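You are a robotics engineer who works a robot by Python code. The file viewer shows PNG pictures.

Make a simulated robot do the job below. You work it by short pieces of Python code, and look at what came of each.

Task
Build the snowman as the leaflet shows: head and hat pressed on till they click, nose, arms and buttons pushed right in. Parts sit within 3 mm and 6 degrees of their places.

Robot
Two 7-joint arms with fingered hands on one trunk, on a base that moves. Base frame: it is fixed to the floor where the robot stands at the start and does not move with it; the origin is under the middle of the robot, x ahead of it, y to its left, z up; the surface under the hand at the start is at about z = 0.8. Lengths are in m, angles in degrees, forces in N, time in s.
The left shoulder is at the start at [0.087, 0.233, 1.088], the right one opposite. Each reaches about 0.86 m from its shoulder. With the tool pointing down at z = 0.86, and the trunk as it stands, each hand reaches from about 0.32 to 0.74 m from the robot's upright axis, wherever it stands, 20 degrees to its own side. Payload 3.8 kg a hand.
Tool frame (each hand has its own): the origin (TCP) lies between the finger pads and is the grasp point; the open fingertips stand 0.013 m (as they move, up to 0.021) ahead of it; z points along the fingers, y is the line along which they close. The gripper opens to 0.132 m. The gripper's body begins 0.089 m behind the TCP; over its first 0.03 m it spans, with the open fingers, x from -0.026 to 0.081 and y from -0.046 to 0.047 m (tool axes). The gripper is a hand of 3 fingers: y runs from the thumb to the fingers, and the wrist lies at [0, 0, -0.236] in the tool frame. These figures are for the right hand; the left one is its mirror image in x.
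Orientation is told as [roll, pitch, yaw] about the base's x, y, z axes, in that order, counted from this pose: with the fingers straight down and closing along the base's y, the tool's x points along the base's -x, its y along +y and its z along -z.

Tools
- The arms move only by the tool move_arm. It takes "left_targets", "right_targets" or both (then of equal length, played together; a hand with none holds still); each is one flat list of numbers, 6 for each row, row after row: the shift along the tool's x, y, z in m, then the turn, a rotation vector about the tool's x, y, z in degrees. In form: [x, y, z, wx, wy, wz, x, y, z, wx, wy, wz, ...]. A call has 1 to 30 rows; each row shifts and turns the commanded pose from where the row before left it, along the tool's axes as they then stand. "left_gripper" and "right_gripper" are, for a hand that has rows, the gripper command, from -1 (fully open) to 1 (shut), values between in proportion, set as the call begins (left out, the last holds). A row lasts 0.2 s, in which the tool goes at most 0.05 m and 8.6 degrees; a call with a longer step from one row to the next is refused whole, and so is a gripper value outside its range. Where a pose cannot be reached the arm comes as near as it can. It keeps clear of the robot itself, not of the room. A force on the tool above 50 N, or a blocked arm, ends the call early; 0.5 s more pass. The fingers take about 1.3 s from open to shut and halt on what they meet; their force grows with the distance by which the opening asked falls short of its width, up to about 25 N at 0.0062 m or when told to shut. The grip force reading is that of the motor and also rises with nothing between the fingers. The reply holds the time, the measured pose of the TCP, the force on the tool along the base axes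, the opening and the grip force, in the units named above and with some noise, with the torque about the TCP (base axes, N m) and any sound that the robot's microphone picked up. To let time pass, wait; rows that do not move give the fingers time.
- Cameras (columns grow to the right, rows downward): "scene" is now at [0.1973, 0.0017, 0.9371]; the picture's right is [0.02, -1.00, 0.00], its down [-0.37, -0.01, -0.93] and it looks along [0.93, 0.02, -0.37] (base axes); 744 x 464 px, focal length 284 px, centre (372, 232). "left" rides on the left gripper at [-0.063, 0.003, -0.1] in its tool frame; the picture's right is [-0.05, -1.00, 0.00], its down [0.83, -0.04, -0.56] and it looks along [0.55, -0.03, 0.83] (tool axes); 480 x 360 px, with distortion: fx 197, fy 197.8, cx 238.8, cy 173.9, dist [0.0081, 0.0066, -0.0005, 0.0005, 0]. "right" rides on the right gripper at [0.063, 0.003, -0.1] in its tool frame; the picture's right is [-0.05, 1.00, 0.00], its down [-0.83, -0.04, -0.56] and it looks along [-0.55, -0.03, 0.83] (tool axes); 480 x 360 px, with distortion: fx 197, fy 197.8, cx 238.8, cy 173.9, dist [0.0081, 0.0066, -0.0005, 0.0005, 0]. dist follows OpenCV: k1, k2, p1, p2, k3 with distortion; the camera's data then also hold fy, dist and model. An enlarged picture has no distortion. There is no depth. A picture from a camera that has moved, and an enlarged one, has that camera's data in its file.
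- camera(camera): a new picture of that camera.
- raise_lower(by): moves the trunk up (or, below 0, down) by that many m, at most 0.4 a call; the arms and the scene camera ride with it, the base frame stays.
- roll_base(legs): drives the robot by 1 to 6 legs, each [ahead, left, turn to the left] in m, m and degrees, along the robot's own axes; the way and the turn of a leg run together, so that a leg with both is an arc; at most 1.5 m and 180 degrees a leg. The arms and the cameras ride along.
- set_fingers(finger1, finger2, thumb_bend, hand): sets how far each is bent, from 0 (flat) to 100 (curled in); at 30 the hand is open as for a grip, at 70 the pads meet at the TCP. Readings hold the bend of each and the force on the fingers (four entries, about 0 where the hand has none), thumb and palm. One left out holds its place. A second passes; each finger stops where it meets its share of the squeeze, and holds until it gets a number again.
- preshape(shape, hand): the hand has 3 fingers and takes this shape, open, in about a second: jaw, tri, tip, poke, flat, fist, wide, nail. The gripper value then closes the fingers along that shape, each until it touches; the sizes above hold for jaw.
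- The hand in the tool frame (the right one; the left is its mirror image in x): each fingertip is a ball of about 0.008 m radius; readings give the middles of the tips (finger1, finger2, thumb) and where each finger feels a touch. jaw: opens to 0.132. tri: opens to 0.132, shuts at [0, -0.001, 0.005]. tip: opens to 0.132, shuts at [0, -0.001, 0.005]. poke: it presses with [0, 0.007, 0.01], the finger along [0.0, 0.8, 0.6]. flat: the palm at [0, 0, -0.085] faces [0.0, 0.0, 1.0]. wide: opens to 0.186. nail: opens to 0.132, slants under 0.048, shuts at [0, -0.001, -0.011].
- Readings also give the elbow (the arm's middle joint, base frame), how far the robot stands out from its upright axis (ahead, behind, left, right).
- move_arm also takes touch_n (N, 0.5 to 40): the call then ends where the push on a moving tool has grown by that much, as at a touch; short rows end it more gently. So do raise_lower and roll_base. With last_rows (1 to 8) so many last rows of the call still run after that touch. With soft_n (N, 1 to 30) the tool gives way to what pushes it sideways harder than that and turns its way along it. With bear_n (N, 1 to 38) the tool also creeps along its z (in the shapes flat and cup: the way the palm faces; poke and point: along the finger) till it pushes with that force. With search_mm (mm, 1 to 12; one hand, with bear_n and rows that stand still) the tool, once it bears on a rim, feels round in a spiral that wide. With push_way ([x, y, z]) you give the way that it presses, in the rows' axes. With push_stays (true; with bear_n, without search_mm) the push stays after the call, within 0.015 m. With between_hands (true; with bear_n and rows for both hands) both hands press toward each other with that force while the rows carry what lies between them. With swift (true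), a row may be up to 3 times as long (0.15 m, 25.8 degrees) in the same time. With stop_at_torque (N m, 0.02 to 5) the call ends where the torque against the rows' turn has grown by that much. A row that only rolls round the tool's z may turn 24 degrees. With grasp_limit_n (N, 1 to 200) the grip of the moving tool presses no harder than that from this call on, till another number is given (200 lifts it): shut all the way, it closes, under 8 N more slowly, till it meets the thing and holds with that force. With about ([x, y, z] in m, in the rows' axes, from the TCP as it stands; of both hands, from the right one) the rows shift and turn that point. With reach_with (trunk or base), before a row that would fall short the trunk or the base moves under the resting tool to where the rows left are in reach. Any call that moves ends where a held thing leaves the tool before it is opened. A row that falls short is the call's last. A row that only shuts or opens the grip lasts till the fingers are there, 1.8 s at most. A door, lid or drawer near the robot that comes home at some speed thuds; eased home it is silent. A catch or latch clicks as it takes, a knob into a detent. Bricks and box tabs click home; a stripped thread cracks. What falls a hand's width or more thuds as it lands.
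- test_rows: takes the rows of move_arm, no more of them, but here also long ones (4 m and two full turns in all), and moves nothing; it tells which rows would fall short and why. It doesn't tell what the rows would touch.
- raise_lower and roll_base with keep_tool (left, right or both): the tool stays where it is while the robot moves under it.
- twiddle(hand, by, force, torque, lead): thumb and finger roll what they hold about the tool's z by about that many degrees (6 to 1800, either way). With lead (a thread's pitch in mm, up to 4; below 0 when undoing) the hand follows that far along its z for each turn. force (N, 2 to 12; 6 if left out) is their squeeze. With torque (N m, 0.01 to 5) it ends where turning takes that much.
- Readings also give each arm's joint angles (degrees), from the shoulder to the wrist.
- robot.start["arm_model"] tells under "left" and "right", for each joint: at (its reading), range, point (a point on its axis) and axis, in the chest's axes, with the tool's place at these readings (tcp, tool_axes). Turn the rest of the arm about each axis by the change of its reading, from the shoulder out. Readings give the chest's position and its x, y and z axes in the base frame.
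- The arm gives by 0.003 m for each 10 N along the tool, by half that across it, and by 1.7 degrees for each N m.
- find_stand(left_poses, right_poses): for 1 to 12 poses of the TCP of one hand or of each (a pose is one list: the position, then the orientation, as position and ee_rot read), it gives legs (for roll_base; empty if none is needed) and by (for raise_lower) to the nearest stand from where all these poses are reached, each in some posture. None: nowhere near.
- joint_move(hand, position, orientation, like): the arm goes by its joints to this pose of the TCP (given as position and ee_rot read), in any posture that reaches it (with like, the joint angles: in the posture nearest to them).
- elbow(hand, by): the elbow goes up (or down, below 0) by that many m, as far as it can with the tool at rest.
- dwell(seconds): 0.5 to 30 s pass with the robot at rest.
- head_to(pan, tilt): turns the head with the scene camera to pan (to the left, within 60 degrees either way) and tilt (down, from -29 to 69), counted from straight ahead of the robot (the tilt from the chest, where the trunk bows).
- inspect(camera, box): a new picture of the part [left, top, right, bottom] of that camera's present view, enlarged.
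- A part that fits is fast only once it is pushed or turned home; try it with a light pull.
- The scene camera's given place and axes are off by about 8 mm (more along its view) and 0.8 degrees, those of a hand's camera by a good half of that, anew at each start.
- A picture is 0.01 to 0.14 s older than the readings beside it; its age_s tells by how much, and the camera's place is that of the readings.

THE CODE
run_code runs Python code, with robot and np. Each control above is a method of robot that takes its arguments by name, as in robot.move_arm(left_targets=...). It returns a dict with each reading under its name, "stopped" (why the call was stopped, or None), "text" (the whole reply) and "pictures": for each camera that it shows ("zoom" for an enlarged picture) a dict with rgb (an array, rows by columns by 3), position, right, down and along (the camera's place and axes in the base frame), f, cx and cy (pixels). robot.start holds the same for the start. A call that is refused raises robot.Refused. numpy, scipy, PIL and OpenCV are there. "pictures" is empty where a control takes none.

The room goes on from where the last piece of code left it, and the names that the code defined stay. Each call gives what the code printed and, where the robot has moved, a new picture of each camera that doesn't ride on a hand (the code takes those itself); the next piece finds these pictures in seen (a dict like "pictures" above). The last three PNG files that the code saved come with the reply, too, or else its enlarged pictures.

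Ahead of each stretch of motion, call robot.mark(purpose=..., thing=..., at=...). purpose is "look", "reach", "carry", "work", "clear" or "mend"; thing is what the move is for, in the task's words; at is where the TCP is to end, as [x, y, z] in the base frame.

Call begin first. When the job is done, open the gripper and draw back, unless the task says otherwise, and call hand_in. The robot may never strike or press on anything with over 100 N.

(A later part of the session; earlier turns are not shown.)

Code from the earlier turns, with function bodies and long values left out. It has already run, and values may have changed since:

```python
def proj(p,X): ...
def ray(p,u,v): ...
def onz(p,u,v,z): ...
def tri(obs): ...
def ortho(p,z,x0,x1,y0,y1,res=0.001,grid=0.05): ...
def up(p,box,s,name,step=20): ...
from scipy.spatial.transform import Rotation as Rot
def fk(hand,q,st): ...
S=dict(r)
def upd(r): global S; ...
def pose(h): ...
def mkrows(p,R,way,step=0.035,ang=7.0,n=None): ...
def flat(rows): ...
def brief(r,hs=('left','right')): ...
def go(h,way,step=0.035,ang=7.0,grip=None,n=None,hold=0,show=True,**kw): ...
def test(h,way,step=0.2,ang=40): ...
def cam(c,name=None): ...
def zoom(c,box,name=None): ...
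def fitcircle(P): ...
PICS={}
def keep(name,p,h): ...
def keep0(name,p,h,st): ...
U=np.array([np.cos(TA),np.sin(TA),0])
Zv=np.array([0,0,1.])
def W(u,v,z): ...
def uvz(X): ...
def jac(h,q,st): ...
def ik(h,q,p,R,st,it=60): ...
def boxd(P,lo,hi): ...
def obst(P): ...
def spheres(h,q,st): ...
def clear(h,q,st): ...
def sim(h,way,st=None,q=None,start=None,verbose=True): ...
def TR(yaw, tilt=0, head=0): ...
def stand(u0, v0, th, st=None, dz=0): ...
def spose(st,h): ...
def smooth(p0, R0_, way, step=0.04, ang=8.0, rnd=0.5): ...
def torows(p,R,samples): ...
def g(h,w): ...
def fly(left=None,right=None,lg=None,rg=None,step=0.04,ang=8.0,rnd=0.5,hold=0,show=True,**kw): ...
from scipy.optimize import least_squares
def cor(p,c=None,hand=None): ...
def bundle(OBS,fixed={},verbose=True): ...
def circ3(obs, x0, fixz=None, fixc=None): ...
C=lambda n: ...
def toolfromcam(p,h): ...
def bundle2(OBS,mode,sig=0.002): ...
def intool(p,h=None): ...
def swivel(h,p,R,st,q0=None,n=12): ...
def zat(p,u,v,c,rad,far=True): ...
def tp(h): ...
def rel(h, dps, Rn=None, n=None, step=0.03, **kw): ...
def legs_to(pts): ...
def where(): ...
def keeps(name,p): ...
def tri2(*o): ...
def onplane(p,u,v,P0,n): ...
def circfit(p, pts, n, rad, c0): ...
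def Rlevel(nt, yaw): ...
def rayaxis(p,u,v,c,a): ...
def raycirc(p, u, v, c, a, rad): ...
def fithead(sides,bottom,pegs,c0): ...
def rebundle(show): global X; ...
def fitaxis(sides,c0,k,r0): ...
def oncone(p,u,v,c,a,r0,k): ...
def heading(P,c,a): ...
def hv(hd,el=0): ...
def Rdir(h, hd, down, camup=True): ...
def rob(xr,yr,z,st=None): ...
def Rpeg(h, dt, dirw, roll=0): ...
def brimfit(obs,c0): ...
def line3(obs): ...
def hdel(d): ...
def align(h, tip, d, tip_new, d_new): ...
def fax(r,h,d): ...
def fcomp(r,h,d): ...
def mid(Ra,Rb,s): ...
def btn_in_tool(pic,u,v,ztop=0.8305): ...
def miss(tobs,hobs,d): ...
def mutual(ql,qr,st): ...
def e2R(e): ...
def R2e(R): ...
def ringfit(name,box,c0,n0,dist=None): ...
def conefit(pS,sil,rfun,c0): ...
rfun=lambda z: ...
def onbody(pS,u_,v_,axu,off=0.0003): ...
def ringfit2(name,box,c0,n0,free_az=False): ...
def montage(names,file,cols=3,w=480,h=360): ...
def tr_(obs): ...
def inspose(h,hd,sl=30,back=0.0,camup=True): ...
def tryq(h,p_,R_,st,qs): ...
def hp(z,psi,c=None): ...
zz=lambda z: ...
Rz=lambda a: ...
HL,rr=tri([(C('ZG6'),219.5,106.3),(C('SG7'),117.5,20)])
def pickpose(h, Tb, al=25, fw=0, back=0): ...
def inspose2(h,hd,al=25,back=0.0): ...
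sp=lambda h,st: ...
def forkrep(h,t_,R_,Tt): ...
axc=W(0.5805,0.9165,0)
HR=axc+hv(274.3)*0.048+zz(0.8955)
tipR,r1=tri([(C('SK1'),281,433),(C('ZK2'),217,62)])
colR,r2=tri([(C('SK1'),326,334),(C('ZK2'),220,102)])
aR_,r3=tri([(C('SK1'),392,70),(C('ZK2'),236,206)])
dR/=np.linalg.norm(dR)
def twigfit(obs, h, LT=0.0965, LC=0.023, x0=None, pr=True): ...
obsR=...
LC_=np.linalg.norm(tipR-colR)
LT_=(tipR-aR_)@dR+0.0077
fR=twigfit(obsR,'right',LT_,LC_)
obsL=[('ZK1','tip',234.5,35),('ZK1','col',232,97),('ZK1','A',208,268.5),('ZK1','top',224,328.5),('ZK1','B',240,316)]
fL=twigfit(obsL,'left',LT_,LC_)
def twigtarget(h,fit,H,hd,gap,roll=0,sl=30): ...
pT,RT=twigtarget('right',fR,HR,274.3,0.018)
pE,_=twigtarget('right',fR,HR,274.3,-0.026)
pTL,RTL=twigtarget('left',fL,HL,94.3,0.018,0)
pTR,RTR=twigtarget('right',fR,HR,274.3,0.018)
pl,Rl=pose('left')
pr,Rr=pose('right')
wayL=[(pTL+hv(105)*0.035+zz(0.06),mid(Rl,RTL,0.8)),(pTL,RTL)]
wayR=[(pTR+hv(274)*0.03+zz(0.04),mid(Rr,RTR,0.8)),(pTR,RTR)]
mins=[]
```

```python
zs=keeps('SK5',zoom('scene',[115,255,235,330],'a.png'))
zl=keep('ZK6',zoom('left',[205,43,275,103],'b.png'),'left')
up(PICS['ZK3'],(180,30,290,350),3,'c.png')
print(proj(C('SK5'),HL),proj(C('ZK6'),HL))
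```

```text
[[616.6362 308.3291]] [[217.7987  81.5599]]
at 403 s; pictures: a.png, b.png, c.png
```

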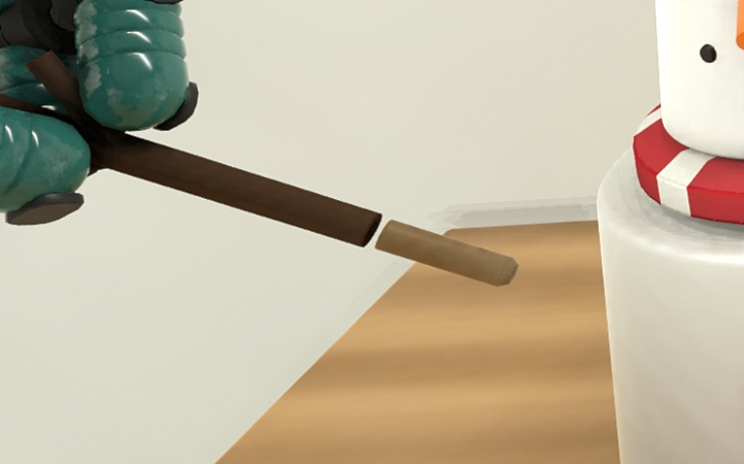

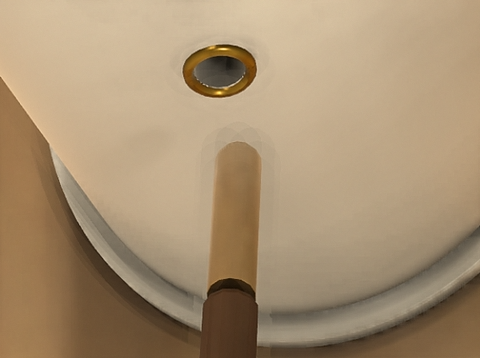

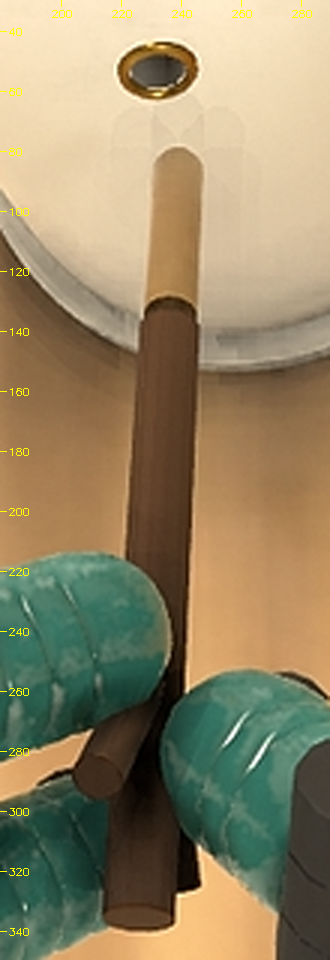

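```python
obsL=[('SK5','tip',511,272),('SK5','col',373,229),('SK5','A',42,60),('ZK6','tip',238.5,152),('ZK6','col',230,302),('ZK3','top',226,335),('ZK3','A',212,290)]
fL=twigfit(obsL,'left',LT_,LC_)
tipL,r1=tri([(C('SK5'),511,272),(C('ZK6'),238.5,152)]); print(uvz(tipL),r1,uvz(fL[0]))
dl=line3([('SK5',(511,272),(120,153)),('ZK3',(238.5,82),(226,335))]); dl*=np.sign(dl[2]); print('axis',hdel(dl),hdel(fL[1][:,2]),'fork',hdel(fL[1][:,1]))
hs=proj(C('SK5'),HL+zz(0.001))[0]
HL2,r2=tri([(C('SK5'),*hs),(C('ZK6'),220,71)]); print(uvz(HL2),r2)
zt=hv(94.3,30); e_=HL2-tipL; s_=np.cross(Zv,-zt); s_/=np.linalg.norm(s_); print('gap %.1f left %.1f up %.1f'%(-1e3*e_@zt,1e3*e_@s_,1e3*e_@np.cross(-zt,s_)))
```

```text
rms 0.25 grip pt [1.6 2.5 1.6] rot [ -7.  -33.6  18.8] tip in tool [-0.0446  0.0008  0.0697] dir [272.1 -26.5]
[0.5723 0.9798 0.908 ] [0.0001 0.0001] [0.5723 0.9792 0.9077]
axis [92.4 26.6] [92.1 26.5] fork [ 3.3 -2.5]
[0.5769 0.9638 0.897 ] [0.0001 0.0001]
gap 19.6 left 3.4 up -1.4
at 403 s; pictures: none, as the robot has not moved
```

```python
zs=keeps('SK7',zoom('scene',[275,245,375,308],'a.png'))
zr=keep('ZK8',zoom('right',[205,75,265,125],'b.png'),'right')
up(PICS['ZK4'],(180,70,290,330),3,'c.png')
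print(proj(C('SK7'),HR),proj(C('ZK8'),HR))
```

```text
[[141.5424 383.1757]] [[217.1787 109.093 ]]
at 403 s; pictures: a.png, b.png, c.png
```

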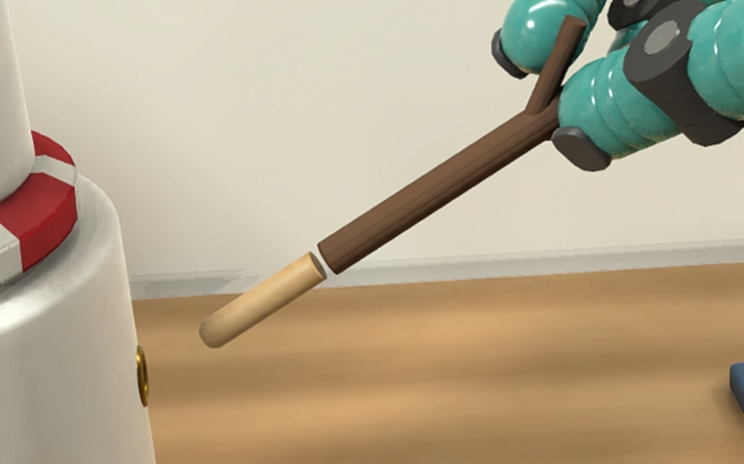

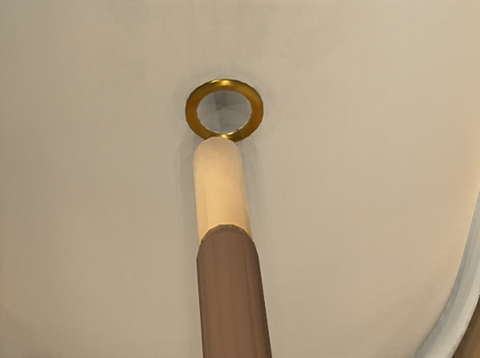

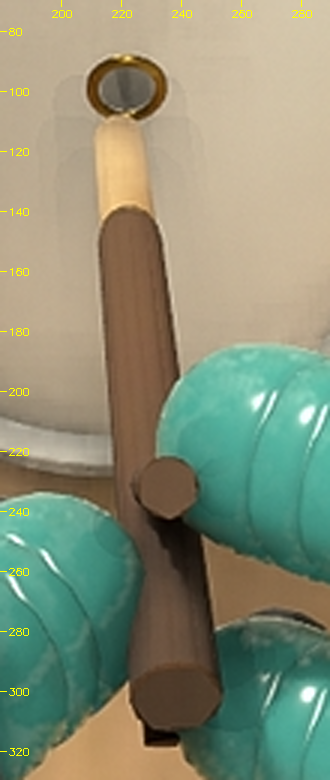

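```python
obsR=[('SK7','tip',205,335),('SK7','col',328,259),('SK7','A',576,20),('ZK8','tip',217,155),('ZK8','col',226,253),('ZK4','top',238,301.5),('ZK4','A',235,232)]
fR=twigfit(obsR,'right',LT_,LC_)
dOR=hv(274.3,30); dOL=hv(94.3,30)
tipR,HR2,cvR,gapR=miss([('SK7',205,335),('ZK8',217,155)],[('SK7',142,376.5),('ZK8',224.5,110.5)],-dOR)
dr=line3([('SK7',(205,335),(530,130)),('ZK4',(219.7,115),(238,301.5))]); dr*=np.sign(dr[2]); print('axis',hdel(dr),hdel(fR[1][:,2]),'fork',hdel(fR[1][:,1]))
print('holes',uvz(HL2),uvz(HR2),hdel(HL2-HR2),np.linalg.norm(HL2-HR2))
pnL,RnL=align('left',tipL,dl,HL2+dOL*0.004,dOL); pnR,RnR=align('right',tipR,dr,HR2+dOR*0.004,dOR)
sim('left',[(pnL,RnL)]); sim('right',[(pnR,RnR)])
print(test('left',[(pnL,RnL),(pnL-dOL*0.03,RnL)])[:100],test('right',[(pnR,RnR),(pnR-dOR*0.03,RnR)])[:100])
```

```text
rms 0.28 grip pt [ 1.8 -1.3  4.2] rot [  3.6 -11.2  -3.6] tip in tool [ 0.0179 -0.0059  0.0848] dir [ 94.4 -30.5]
tip [0.5845 0.8566 0.9036] [0.0005 0.0005] hole [0.5851 0.8684 0.8961] [0.0003 0.0003] gap 13.9, need left -1.5 up -0.7 mm
axis [274.6  30. ] [274.4  30.5] fork [185.5  -1.7]
holes [0.5769 0.9638 0.897 ] [0.5851 0.8684 0.8961] [94.9  0.5] 0.09571270130447494
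  q [ 111.   49. -124.   75.  -24.   40.  172.] err 0.0000 elbow uvz [0.263 1.212 1.29 ]
  clear {} emax 0.0000
  q [112.  -5. 138.  80. 116.  97. 128.] err 0.0001 elbow uvz [0.355 0.76  1.221]
  clear {} emax 0.0001
every row is in reach
left fingertips at the last pose, as now bent (base frame): [[0.358, 1.096, 0. every row is in reach
right fingertips at the last pose, as now bent (base frame): [[0.411, 0.933, 0
at 403 s; pictures: scene
```

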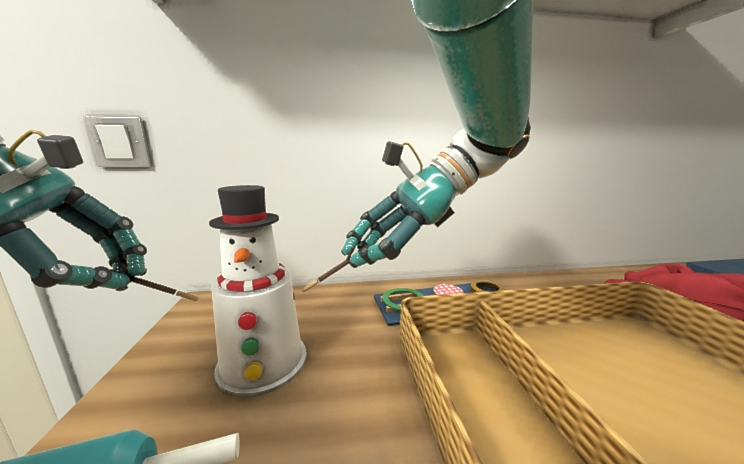

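```python
dOR=hv(274.7,30); dOL=hv(94.7,30)
pnL,RnL=align('left',tipL,dl,HL2+dOL*0.004,dOL); pnR,RnR=align('right',tipR,dr,HR2+dOR*0.007,dOR)
r=fly(left=[(pnL,RnL)],right=[(pnR,RnR)],step=0.006,ang=2,hold=2)
zs=keeps('SL1',zoom('scene',[140,262,240,325],'a.png'))
zl=keep('ZL2',zoom('left',[205,43,275,103],'b.png'),'left')
zl=keep('ZL3',zoom('left',[150,30,330,195]),'left'); up(PICS['ZL3'],(180,30,290,350),3,'c.png')
print(proj(C('SL1'),HL2),proj(C('ZL2'),HL2))
```

```text
t 404.4 stopped: None
left [0.3412, 1.1345, 0.9407] [17.7, -23.9, -89.2] F [0.6, 0.5, 0.9] T [0.01, -0.02, -0.03] w 0.0 gf 6.7 q [110.3, 49.4, -122.5, 74.9, -26.1, 40.1, 173.6] elb [0.0065, 1.2439, 1.2879]
right [0.4138, 0.8941, 0.9436] [10.0, 48.0, -65.9] F [0.5, 0.4, -0.3] T [-0.01, 0.04, -0.01] w 0.0018 gf 9.8 q [111.7, -4.1, 137.7, 79.7, 115.7, 97.6, 127.5] elb [0.1892, 0.8134, 1.223]
extra {'left_mean force': [-0.44, -0.12, 0.12], 'left_touch': [[-0.0072, 0.0044, 0.0043], [0.0107, 0.0005, 0.0059], [0.001, -0.0016, 0.0044]], 'right_mean force': [0.18, -0.02, 0.14], 'right_touch': [[0.0095, 0.003, 0.0041], [-0.0105, 0.0027, 0.0047], [-0.0004, -0.0024, 0.0034]], "left joints allow a turn about the tool's z of": [360.0, -20.0], "right joints allow a turn about the tool's z of": [40.0, -310.0], 'stops so far': 1}
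[[550.4438 306.2369]] [[262.9788 117.9886]]
at 404 s; pictures: scene, a.png, b.png, c.png
```

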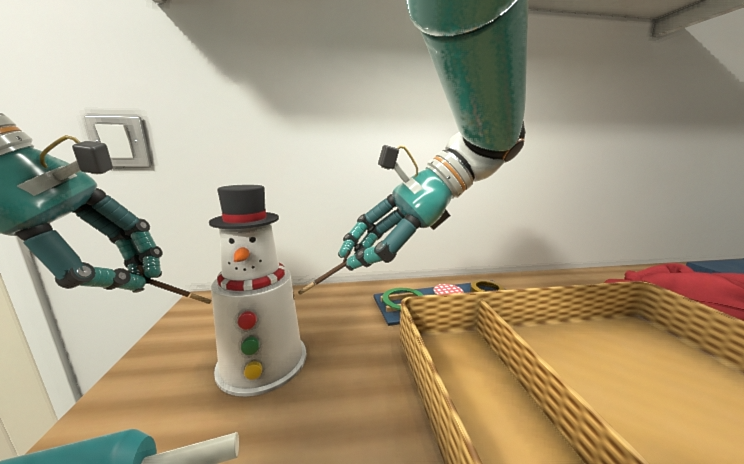

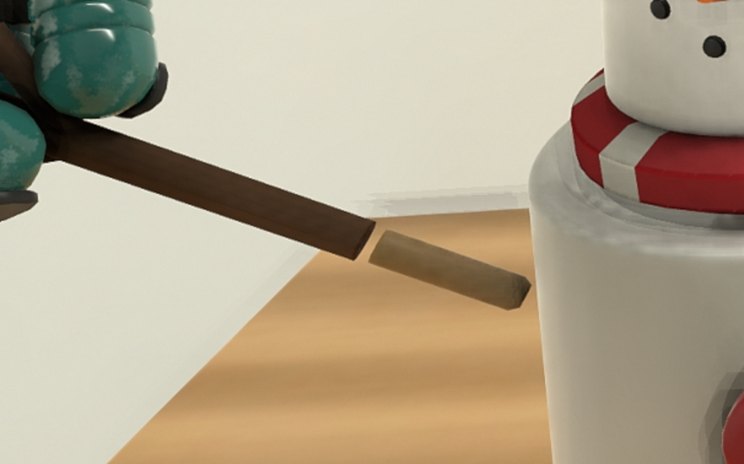

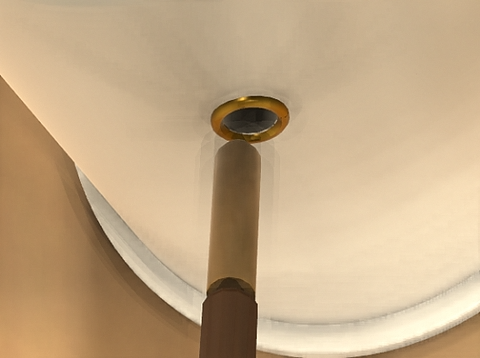

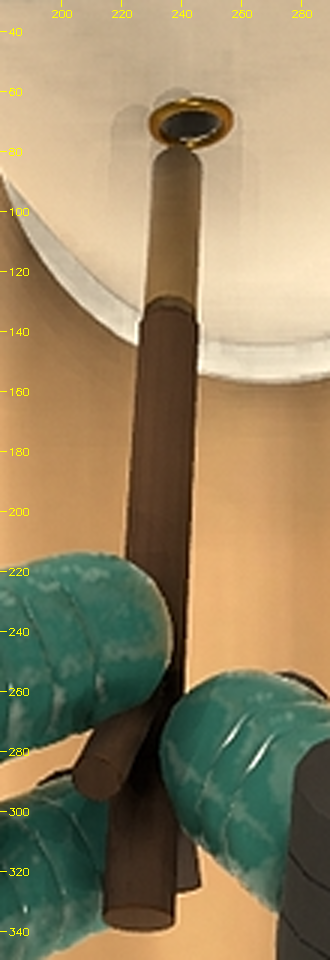

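```python
tipL,HL3,cvL,gapL=miss([('SL1',523,293),('ZL2',237,151)],[('SL1',550.4,306.2),('ZL2',250.5,119)],-dOL)
dl=line3([('SL1',(523,293),(80,144)),('ZL3',(238.5,82),(226,335))]); dl*=np.sign(dl[2]); print('axis',hdel(dl))
robot.mark(purpose='work',thing='left twig arm',at=[float(a) for a in pose('left')[0]-dOL*0.028])
r=rel('left',[cvL-dOL*0.002],step=0.003,hold=1)
zs=keeps('SL4',zoom('scene',[170,277,230,315],'a.png'))
zl=keep('ZL5',zoom('left',[215,52,265,90],'b.png'),'left')
print(proj(C('SL4'),HL3),proj(C('ZL5'),HL3))
```

```text
tip [0.5797 0.9684 0.8987] [0.0005 0.0005] hole [0.5784 0.9639 0.8966] [0.0005 0.0005] gap 4.9, need left -1.7 up 0.3 mm
axis [94.5 29.8]
t 405.0 stopped: None
left [0.3398, 1.1305, 0.9403] [17.7, -23.9, -89.2] F [0.9, 0.3, 0.4] T [-0.02, 0.0, 0.04] w 0.0 gf 7.1 q [110.9, 49.3, -123.3, 75.7, -25.5, 39.3, 173.6] elb [0.0049, 1.2429, 1.2901]
extra {'left_touch': [[-0.0071, 0.0044, 0.0046], [0.0115, 0.0002, 0.006], [0.0013, -0.0027, 0.0042]], 'right_touch': [[0.0099, 0.0029, 0.0042], [-0.011, 0.0022, 0.0049], [0.0001, -0.0027, 0.0038]], "left joints allow a turn about the tool's z of": [360.0, -20.0], 'stops so far': 1}
[[549.2355 321.7349]] [[233.8979 144.6658]]
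at 405 s; pictures: scene, a.png, b.png
```

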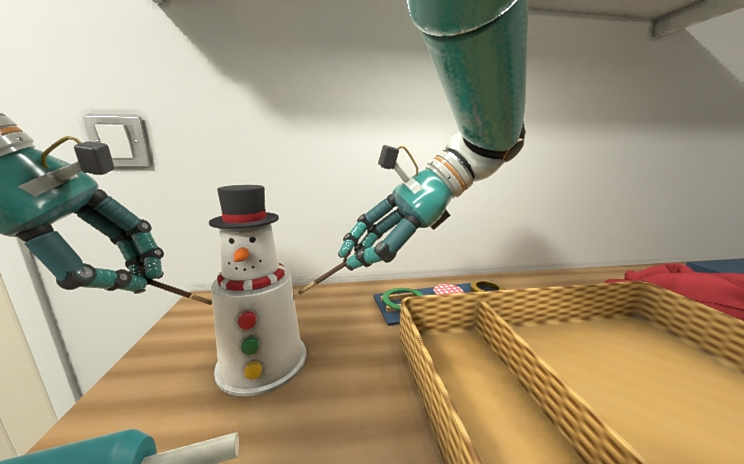

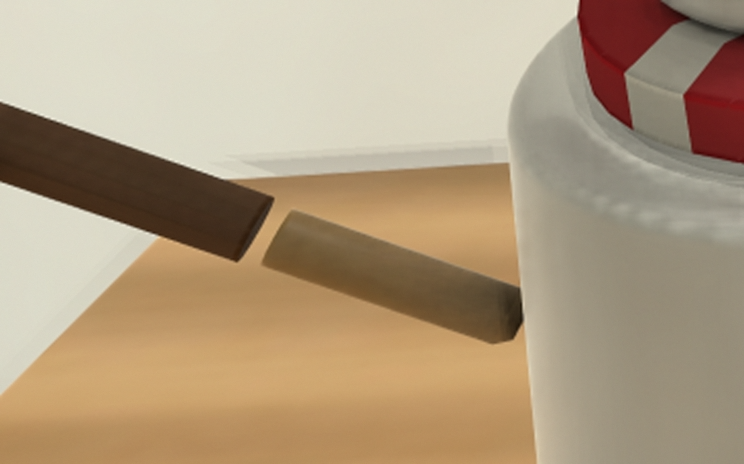

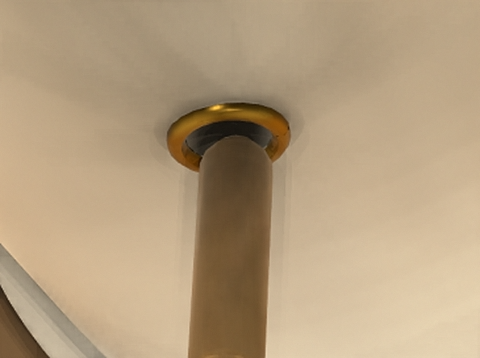

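```python
pI,RI=pose('left')
r=rel('left',[-dOL*0.004+U*0.0004,-dOL*0.025],step=0.0025,touch_n=1.8,hold=3)
print('went',-1e3*(pose('left')[0]-pI)@dOL,S['left_finger forces'])
zs=keeps('SL6',zoom('scene',[140,262,240,325],'a.png'))
zl=keep('ZL7',zoom('left',[150,30,330,195],'b.png'),'left')
```

```text
t 408.2 stopped: stopped in row 13 (left hand): the force on the tool changed by as much as was asked; the commanded pose now lies on the row's line, as far along as the tool got
left [0.3476, 1.1076, 0.9273] [17.8, -23.8, -89.3] F [0.5, 0.5, 0.1] T [-0.04, 0.03, -0.01] w 0.0003 gf 8.0 q [111.2, 45.4, -125.4, 75.5, -22.5, 36.3, 173.4] elb [0.0228, 1.2301, 1.2846]
extra {'left_touch': [[-0.0058, 0.0053, 0.0084], [0.0078, 0.0035, 0.0017], [0.0004, -0.0016, 0.0042]], 'right_touch': [[0.0104, 0.0033, 0.0049], [-0.0105, 0.002, 0.0051], [0.0002, -0.0023, 0.0042]], "left joints allow a turn about the tool's z of": [360.0, -20.0], 'stops so far': 1, 'stopped in row 13 (left hand)': "the force on the tool changed by as much as was asked; the commanded pose now lies on the row's line, as far along as the tool got"}
went 27.43663801414576 [5.8, 4.4, 0.1, 0.1, 6.1, 0.0]
at 408 s; pictures: scene, a.png, b.png
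```

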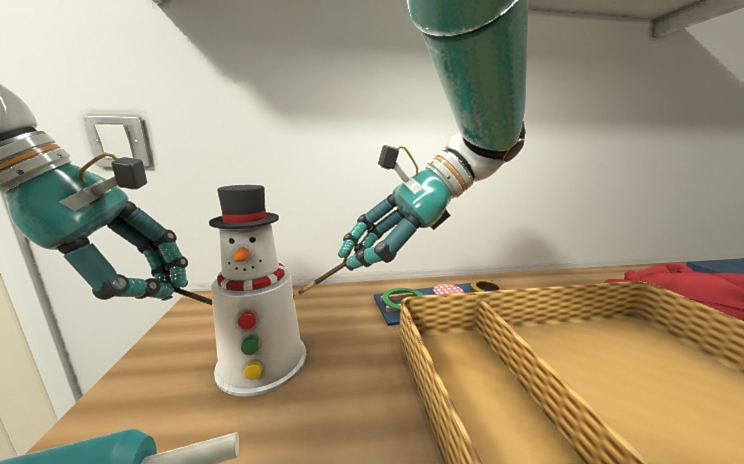

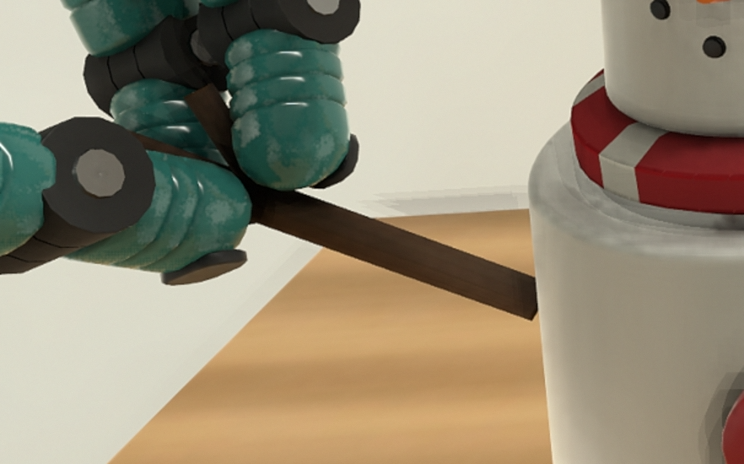

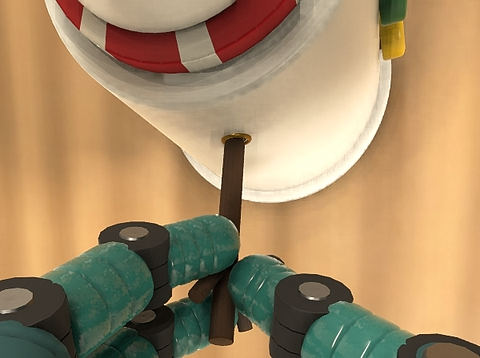

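```python
zl=keep('ZL8',zoom('left',[215,75,265,113],'b.png'),'left')
zs=keeps('SL9',zoom('scene',[185,285,235,316],'a.png'))
up(PICS['ZL7'],(170,110,290,355),4,'c.png')
```

```text
at 408 s; pictures: b.png, a.png, c.png
```

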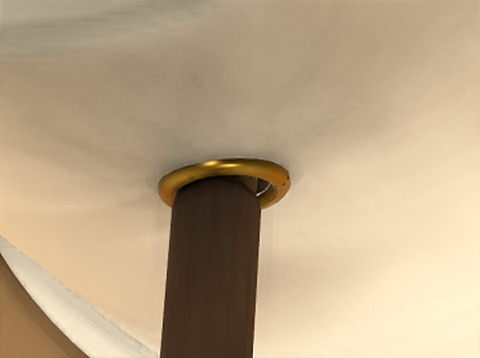

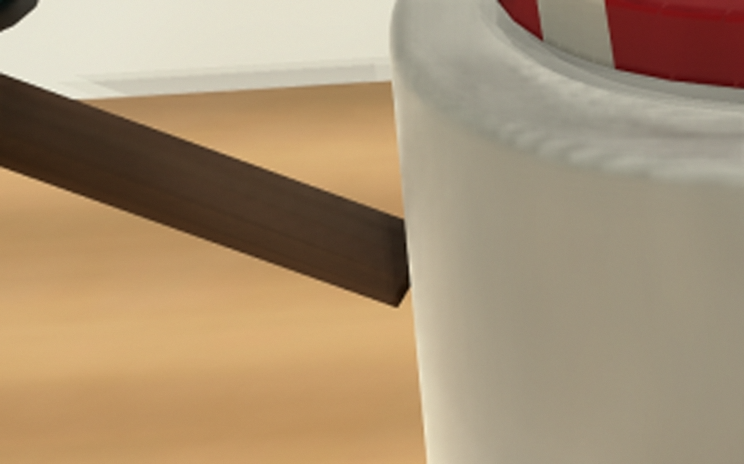

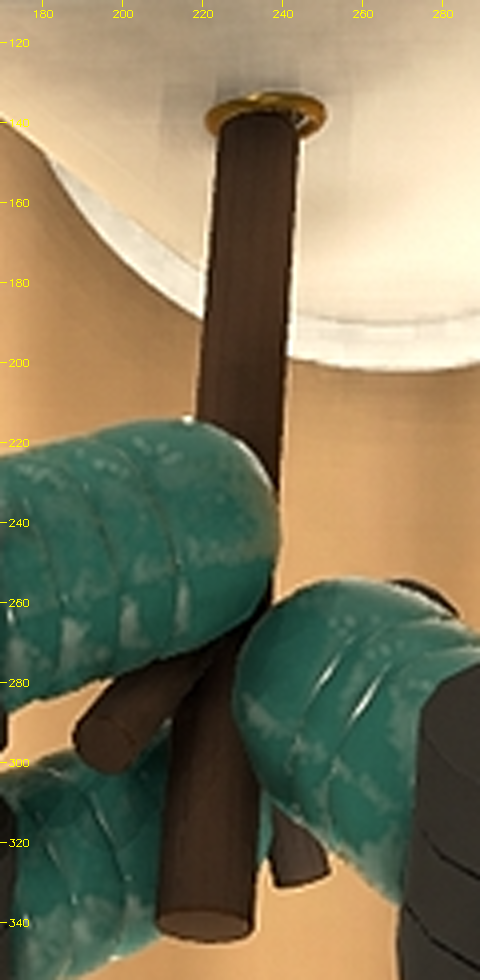

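```python
obsL=[('SL6','A',201,92),('SL6','col',542,300),('ZL7','top',221,340.5),('ZL7','A',196,294),('ZL7','B',245,328),('ZL8','col',216,203)]
fL=twigfit(obsL,'left',LT_,LC_)
Q=fL[1]; zt=Q[:,2]; xt=Zv-(Zv@zt)*zt; xt/=np.linalg.norm(xt)
rollerr=np.degrees(np.arctan2(np.cross(Q[:,0],xt)@zt,Q[:,0]@xt)); print('axis',hdel(zt),'turn needed',rollerr,'depth',1e3*(HL3-fL[0])@dOL)
def aboutaxis(h,P_,d_,ang):
    pc,Rc=pose(h); t_,_=tp(h); D_=Rot.from_rotvec(d_*np.radians(ang)).as_matrix(); return pc+(P_+D_@(t_-P_)-t_),D_@Rc
wy=[aboutaxis('left',fL[0],zt,rollerr*s_) for s_ in (0.5,1)]
sim('left',wy); print(test('left',wy)[:200], hdel(wy[-1][1][:,2]))
```

```text
rms 0.31 grip pt [2.9 3.5 0.7] rot [-11.2 -32.3  30.3] tip in tool [-0.0428  0.0007  0.0692] dir [273.6 -30.6]
axis [93.6 30.6] turn needed -14.16993603059153 depth 24.81490418988646
  q [ 111.   48. -124.   80.  -25.   30.  169.] err 0.0000 elbow uvz [0.266 1.207 1.287]
  q [ 110.   50. -123.   84.  -28.   24.  164.] err 0.0000 elbow uvz [0.259 1.22  1.284]
  clear {} emax 0.0000
every row is in reach
left fingertips at the last pose, as now bent (base frame): [[0.353, 1.096, 0.928], [0.357, 1.119, 0.921], [0.343, 1.108, 0.92]] [307.  -54.7]
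at 408 s; pictures: scene
```

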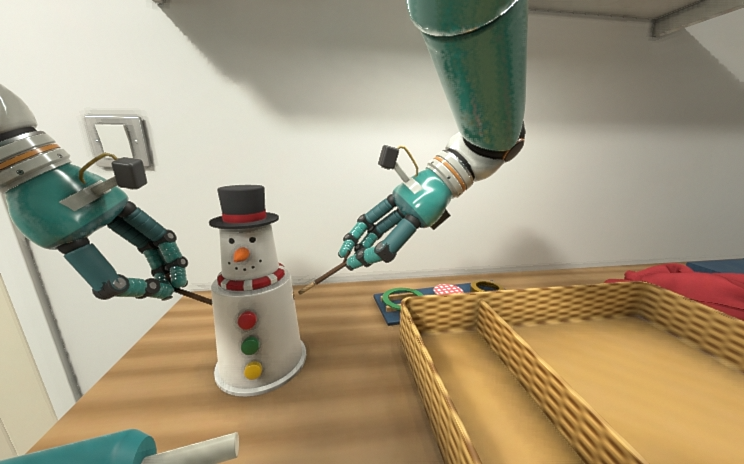

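```python
r=go('left',wy,step=0.01,ang=3.6,hold=1)
zl=keep('ZM1',zoom('left',[150,30,330,195],'a.png'),'left')
pl,Rl=pose('left')
robot.mark(purpose='clear',thing='left twig arm',at=[float(a) for a in pl-Rl[:,2]*0.045])
r=upd(robot.move_arm(left_targets=[0]*6,left_gripper=g('left',0.04),grasp_limit_n=200))
zl=keep('ZM2',zoom('left',[150,30,330,195],'b.png'),'left')
zs=keeps('SM3',zoom('scene',[140,262,240,325],'c.png'))
```

```text
t 410.2 stopped: None
left [0.3464, 1.1092, 0.9253] [30.0, -19.5, -100.7] F [-1.3, 0.5, 1.9] T [-0.07, -0.01, 0.01] w 0.0004 gf 9.7 q [109.7, 50.2, -123.3, 83.8, -27.4, 24.3, 164.1] elb [0.0029, 1.2509, 1.2841]
extra {'left_touch': [[-0.0058, 0.0048, 0.0105], [0.0079, 0.0042, 0.0023], [0.0008, -0.0009, 0.0034]], 'right_touch': [[0.0093, 0.0021, 0.0036], [-0.0122, 0.0022, 0.0052], [-0.0002, -0.0027, 0.004]], "left joints allow a turn about the tool's z of": [360.0, -50.0], 'stops so far': 1}
at 412 s; pictures: scene, a.png, b.png, c.png
```

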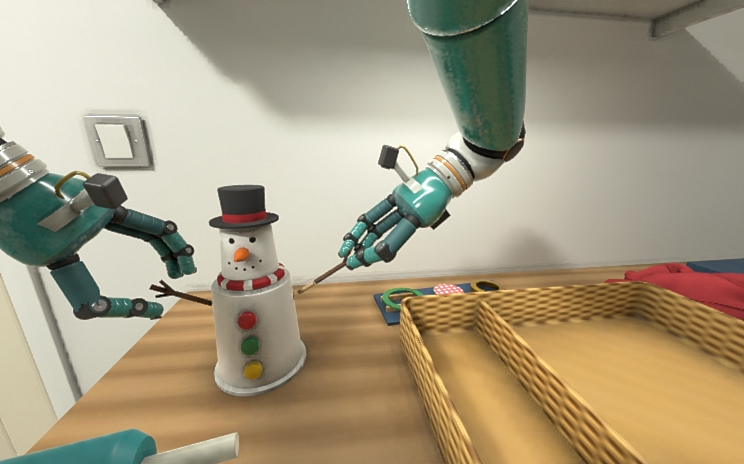

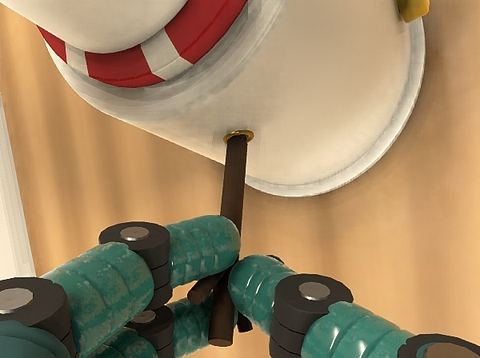

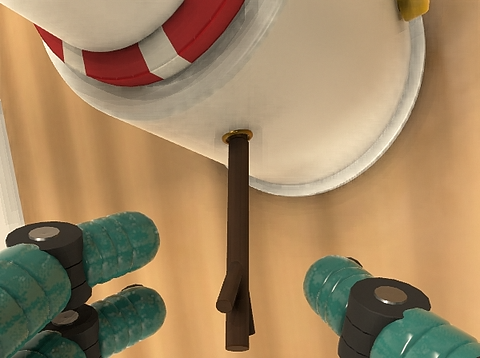

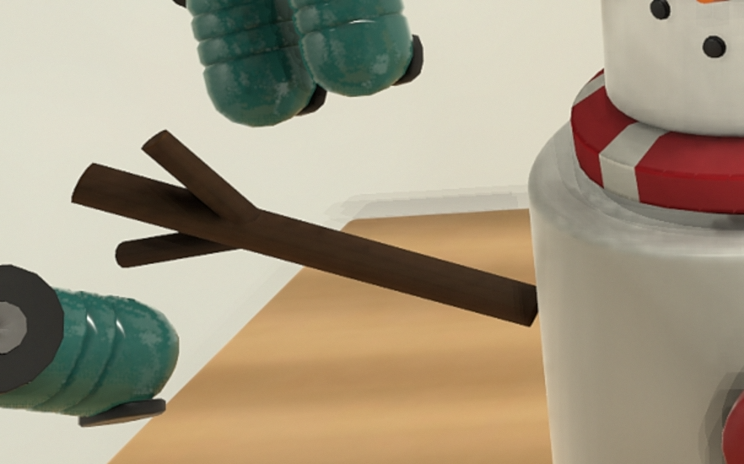

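```python
zl=keep('ZM4',zoom('left',[205,115,275,198],'b.png'),'left')
up(PICS['ZM2'],(200,110,280,358),4,'a.png')
```

```text
at 412 s; pictures: b.png, a.png
```

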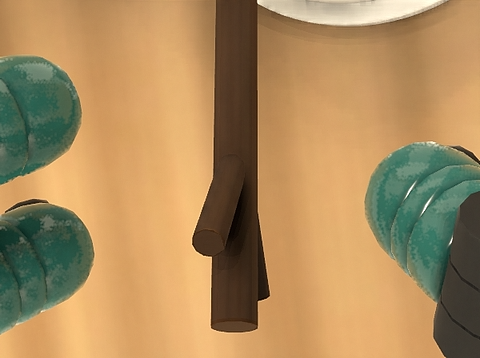

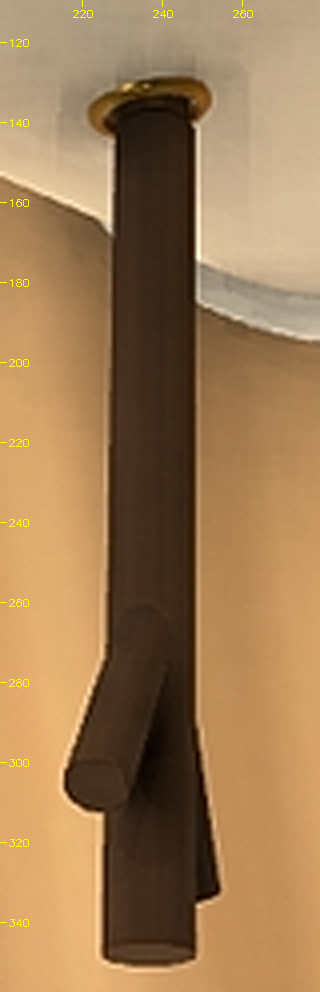

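```python
obsL=[('SM3','top',83,183),('SM3','A',153,139),('SM3','B',120,255),('SM3','col',539,305),('ZM2','top',236.7,347.5),('ZM2','A',223,305.5),('ZM2','B',247,331),('ZM2','col',238.3,141)]
def twigrep(fit,H,dO):
    Q=fit[1]; zt=Q[:,2]; xt=Zv-(Zv@zt)*zt; xt/=np.linalg.norm(xt)
    re=np.degrees(np.arctan2(np.cross(Q[:,0],xt)@zt,Q[:,0]@xt)); print('axis',hdel(zt),'roll needed %.1f'%re,'depth %.1f'%(1e3*(H-fit[0])@dO)); return re
fL=twigfit(obsL,'left',LT_,LC_); twigrep(fL,HL3,dOL)
for k,(a_,b_) in {'top':((83,183),(236.7,347.5)),'A':((153,139),(223,305.5)),'B':((120,255),(247,331)),'col':((539,305),(238.3,141))}.items():
    P_,rr=tri([(C('SM3'),*a_),(C('ZM2'),*b_)]); print(k,uvz(P_),rr)
```

```text
rms 0.21 grip pt [ 5.2 -0.2  1.7] rot [ -5.2 -38.1  17.9] tip in tool [-0.0458  0.0011  0.0662] dir [273.9 -25.3]
axis [93.9 25.3] roll needed 13.5 depth 23.7
top [0.5733 1.0279 0.9264] [0. 0.]
A [0.5711 1.0151 0.9343] [0.0001 0.0001]
B [0.5763 1.0264 0.9121] [0.0005 0.0005]
col [0.5774 0.9657 0.8971] [0. 0.]
at 412 s; pictures: none, as the robot has not moved
```

```python
zs=keeps('SN1',zoom('scene',[280,265,340,303],'a.png'))
zr=keep('ZN2',zoom('right',[210,80,255,114],'b.png'),'right')
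zr=keep('ZN3',zoom('right',[150,50,330,195]),'right'); up(PICS['ZN3'],(180,70,290,330),3,'c.png')
print(proj(C('SN1'),HR2),proj(C('ZN2'),HR2))
```

```text
[[173.4848 375.7339]] [[229.555  111.9152]]
at 412 s; pictures: a.png, b.png, c.png
```

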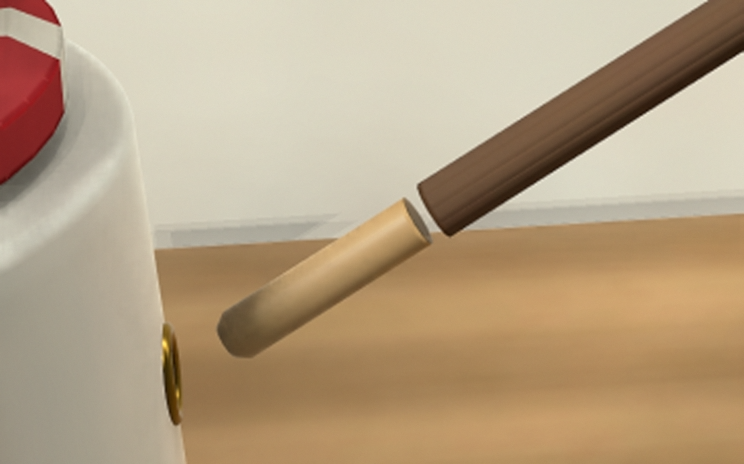

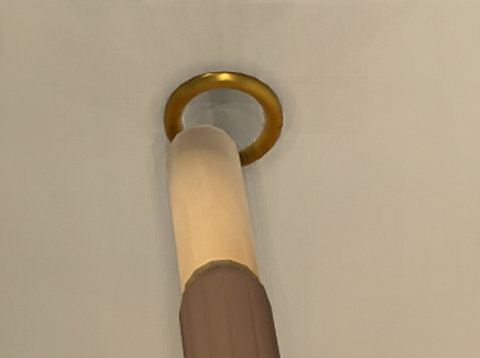

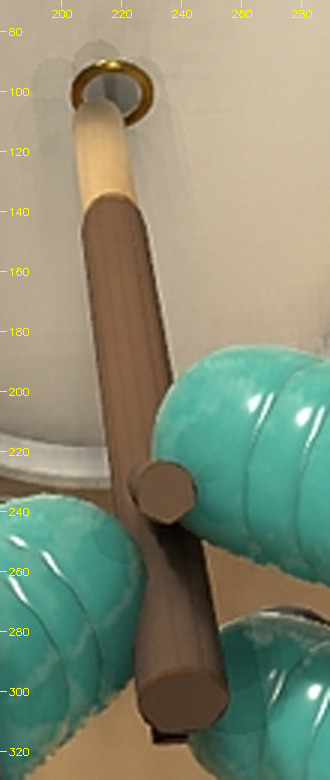

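```python
tipR,HR3,cvR,gapR=miss([('SN1',227,340),('ZN2',202,152)],[('SN1',172,374),('ZN2',224.5,119)],-dOR)
obsR=[('SN1','tip',227,340),('SN1','col',435,210),('ZN2','tip',202,152),('ZN2','col',226,302),('ZN3','top',240.5,303),('ZN3','A',233.5,233.5)]
fR=twigfit(obsR,'right',LT_,LC_); re=twigrep(fR,HR3,dOR)
dr=line3([('SN1',(227,340),(735,22)),('ZN3',(213.5,110),(240.5,303))]); dr*=np.sign(dr[2]); print('axis',hdel(dr))
dOR2=hv(274.7,29)
pnR,RnR=align('right',tipR,dr,HR3+dOR*0.003,dOR2)
D_=Rot.from_rotvec(dOR2*np.radians(re)).as_matrix(); print(re, np.linalg.norm(pnR-pose('right')[0]))
```

```text
tip [0.5832 0.8618 0.9005] [0.0006 0.0006] hole [0.5848 0.8682 0.8962] [0.0004 0.0004] gap 7.6, need left -2.1 up -0.7 mm
rms 0.29 grip pt [ 1.2 -1.1  4.8] rot [  4.9 -13.4   0.7] tip in tool [ 0.0202 -0.0082  0.0846] dir [ 96.6 -28.5]
axis [276.6  28.5] roll needed -5.1 depth -7.5
axis [276.5  29.1]
-5.056427349243305 0.004598505606166862
at 412 s; pictures: none, as the robot has not moved
```

```python
pnR,RnR=twigtarget('right',fR,HR3+dOR*0.003+(fR[0]-tipR),274.7,0,0,28.7)
print(test('right',[(pnR,RnR),(pnR-dOR*0.028,RnR)])[:60])
robot.mark(purpose='work',thing='right twig arm',at=[float(a) for a in pnR-dOR*0.027])
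r=go('right',[(pnR,RnR)],step=0.004,ang=2.5,hold=2)
zs=keeps('SN4',zoom('scene',[280,265,340,303],'a.png'))
zr=keep('ZN5',zoom('right',[210,80,255,114],'b.png'),'right')
zr=keep('ZN6',zoom('right',[150,50,330,195]),'right'); up(PICS['ZN6'],(180,70,290,330),3,'c.png')
```

```text
every row is in reach
right fingertips at the last pose, as 
t 412.7 stopped: None
right [0.4134, 0.8969, 0.9399] [3.5, 48.0, -75.0] F [-0.9, -0.1, 0.3] T [0.0, 0.01, -0.01] w 0.0018 gf 9.3 q [110.8, -6.2, 135.2, 80.5, 118.1, 98.4, 134.5] elb [0.1858, 0.8198, 1.2109]
extra {'left_mean force': [0.16, 0.33, 0.03], 'right_mean force': [-0.09, 0.33, -0.02], 'right_touch': [[0.0093, 0.0023, 0.0035], [-0.0106, 0.0019, 0.0047], [0.0001, -0.0029, 0.0038]], "right joints allow a turn about the tool's z of": [40.0, -320.0], 'stops so far': 1}
at 413 s; pictures: scene, a.png, b.png, c.png
```

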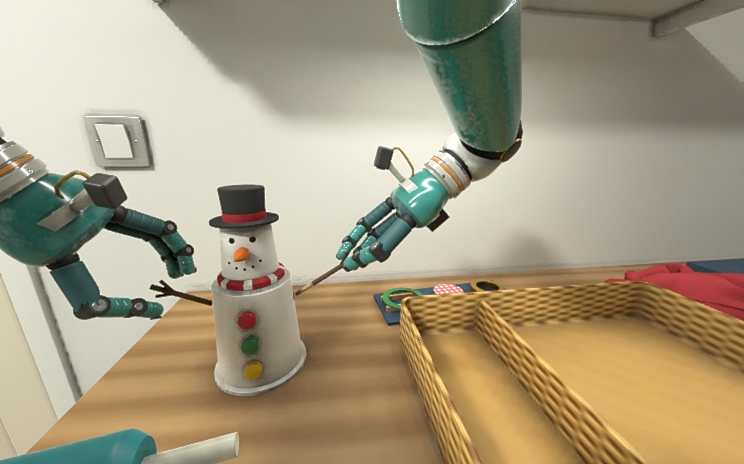

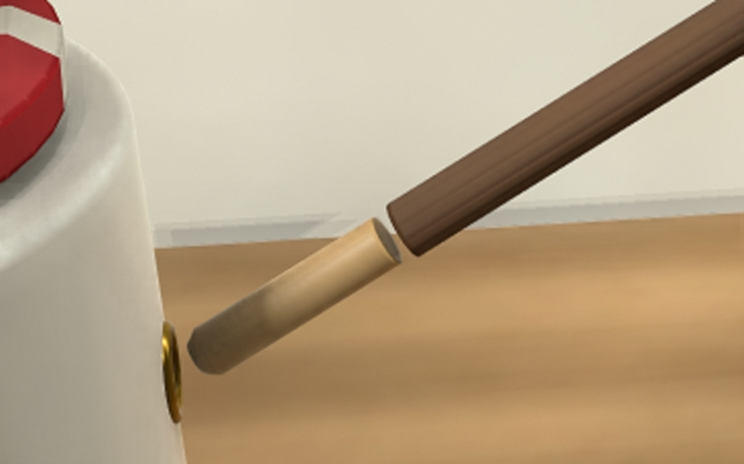

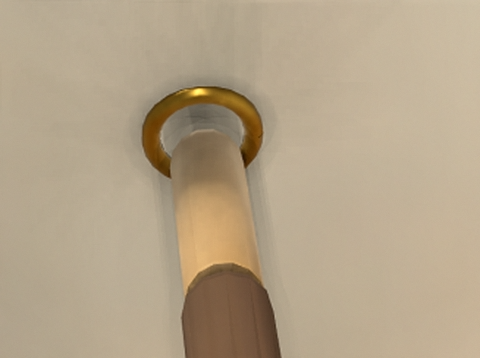

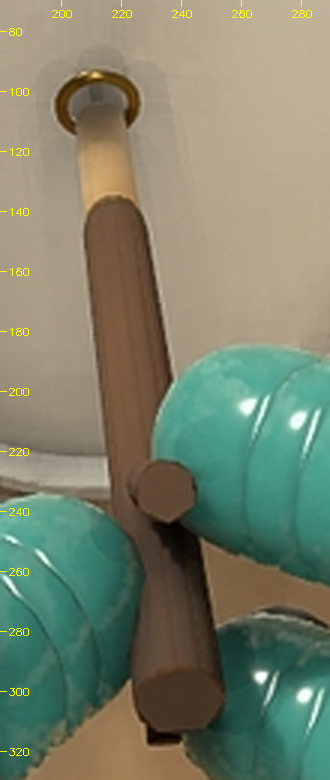

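```python
tipR,HR4,cvR,gapR=miss([('SN4',198,358),('ZN5',205,156)],[('SN4',172,372.5),('ZN5',202.5,135)],-dOR)
pI,RI=pose('right')
if np.linalg.norm(cvR)<0.0012:
    r=rel('right',[-dOR*0.004+cvR*0.5,-dOR*(gapR+0.0225)],step=0.0025,touch_n=1.6,hold=3)
    print('went',-1e3*(pose('right')[0]-pI)@dOR,S['right_finger forces'])
    zs=keeps('SN7',zoom('scene',[275,255,355,305],'a.png'))
    zr=keep('ZN8',zoom('right',[210,90,260,128],'b.png'),'right')
    zr=keep('ZN9',zoom('right',[150,50,330,195]),'right'); up(PICS['ZN9'],(180,70,290,330),3,'c.png')
```

```text
tip [0.5849 0.8656 0.8979] [0. 0.] hole [0.5847 0.8685 0.8966] [0.0001 0.0001] gap 3.2, need left -0.0 up 0.3 mm
t 416.0 stopped: stopped in row 14 (right hand): the force on the tool changed by as much as was asked; the commanded pose now lies on the row's line, as far along as the tool got
right [0.4076, 0.919, 0.9265] [3.5, 48.0, -75.0] F [-0.5, -0.9, -0.2] T [0.02, -0.02, 0.03] w 0.0017 gf 9.8 q [110.5, -8.4, 136.6, 79.3, 119.8, 95.6, 135.8] elb [0.1782, 0.8303, 1.2055]
extra {'right_touch': [[0.0101, 0.002, 0.0034], [-0.0117, 0.002, 0.005], [0.0002, -0.0027, 0.0038]], "right joints allow a turn about the tool's z of": [30.0, -330.0], 'stops so far': 1, 'stopped in row 14 (right hand)': "the force on the tool changed by as much as was asked; the commanded pose now lies on the row's line, as far along as the tool got"}
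went 26.475316103394725 [5.6, 4.2, 0.1, 0.0, 9.7, 0.0]
at 416 s; pictures: scene, a.png, b.png, c.png
```

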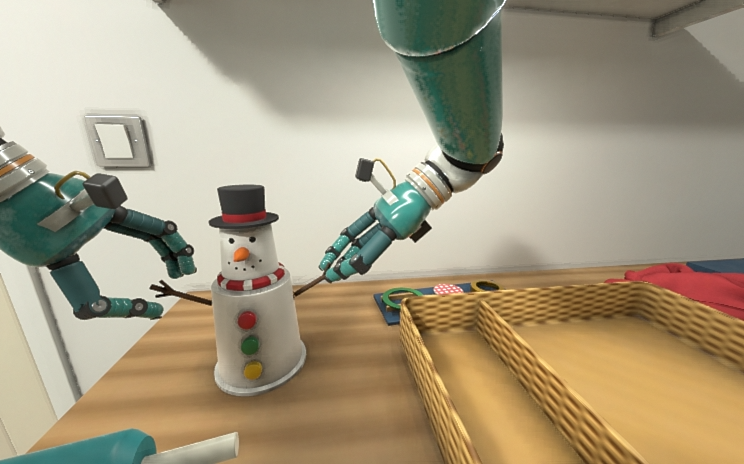

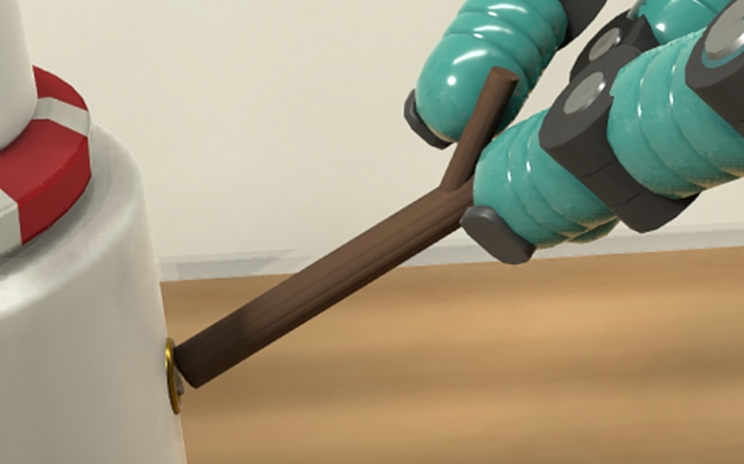

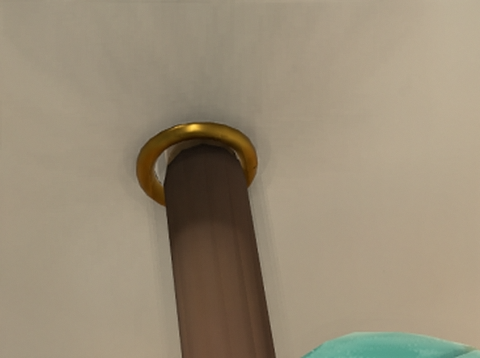

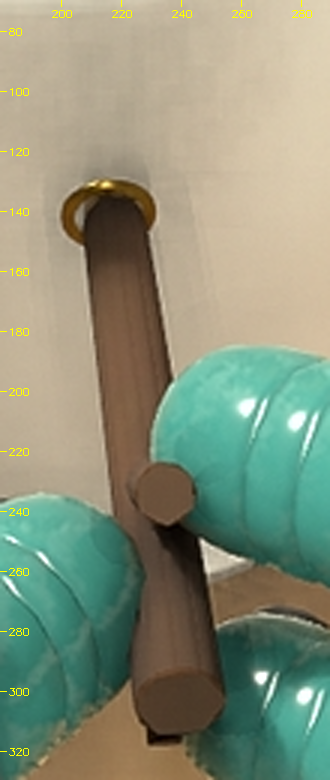

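```python
obsR=[('SN7','col',186,367),('SN7','A',504,75),('ZN8','col',206,180),('ZN9','top',239,303),('ZN9','A',234,234)]
fR=twigfit(obsR,'right',LT_,LC_); re=twigrep(fR,HR4,dOR)
colR,HR5,cvR,gapR=miss([('SN7',186,367),('ZN8',206,180)],[('SN7',173,376.5),('ZN8',197,166)],-dOR)
dr=line3([('SN7',(186,367),(455,203)),('ZN9',(218,143),(239,303))]); dr*=np.sign(dr[2]); print('axis',hdel(dr))
r=upd(robot.dwell(seconds=0.5)); print(S['right_mean force'])
```

```text
rms 0.35 grip pt [ 1.8 -1.4  4.2] rot [  4.8 -13.   -1.9] tip in tool [ 0.0204 -0.0078  0.0841] dir [ 94.3 -28.9]
axis [274.3  28.9] roll needed 2.1 depth 23.9
tip [0.5859 0.8663 0.8968] [0.0005 0.0005] hole [0.5852 0.8682 0.8959] [0.0005 0.0005] gap 2.1, need left 0.6 up 0.1 mm
axis [274.4  29.1]
[0.34, -0.53, 0.26]
at 417 s; pictures: scene
```

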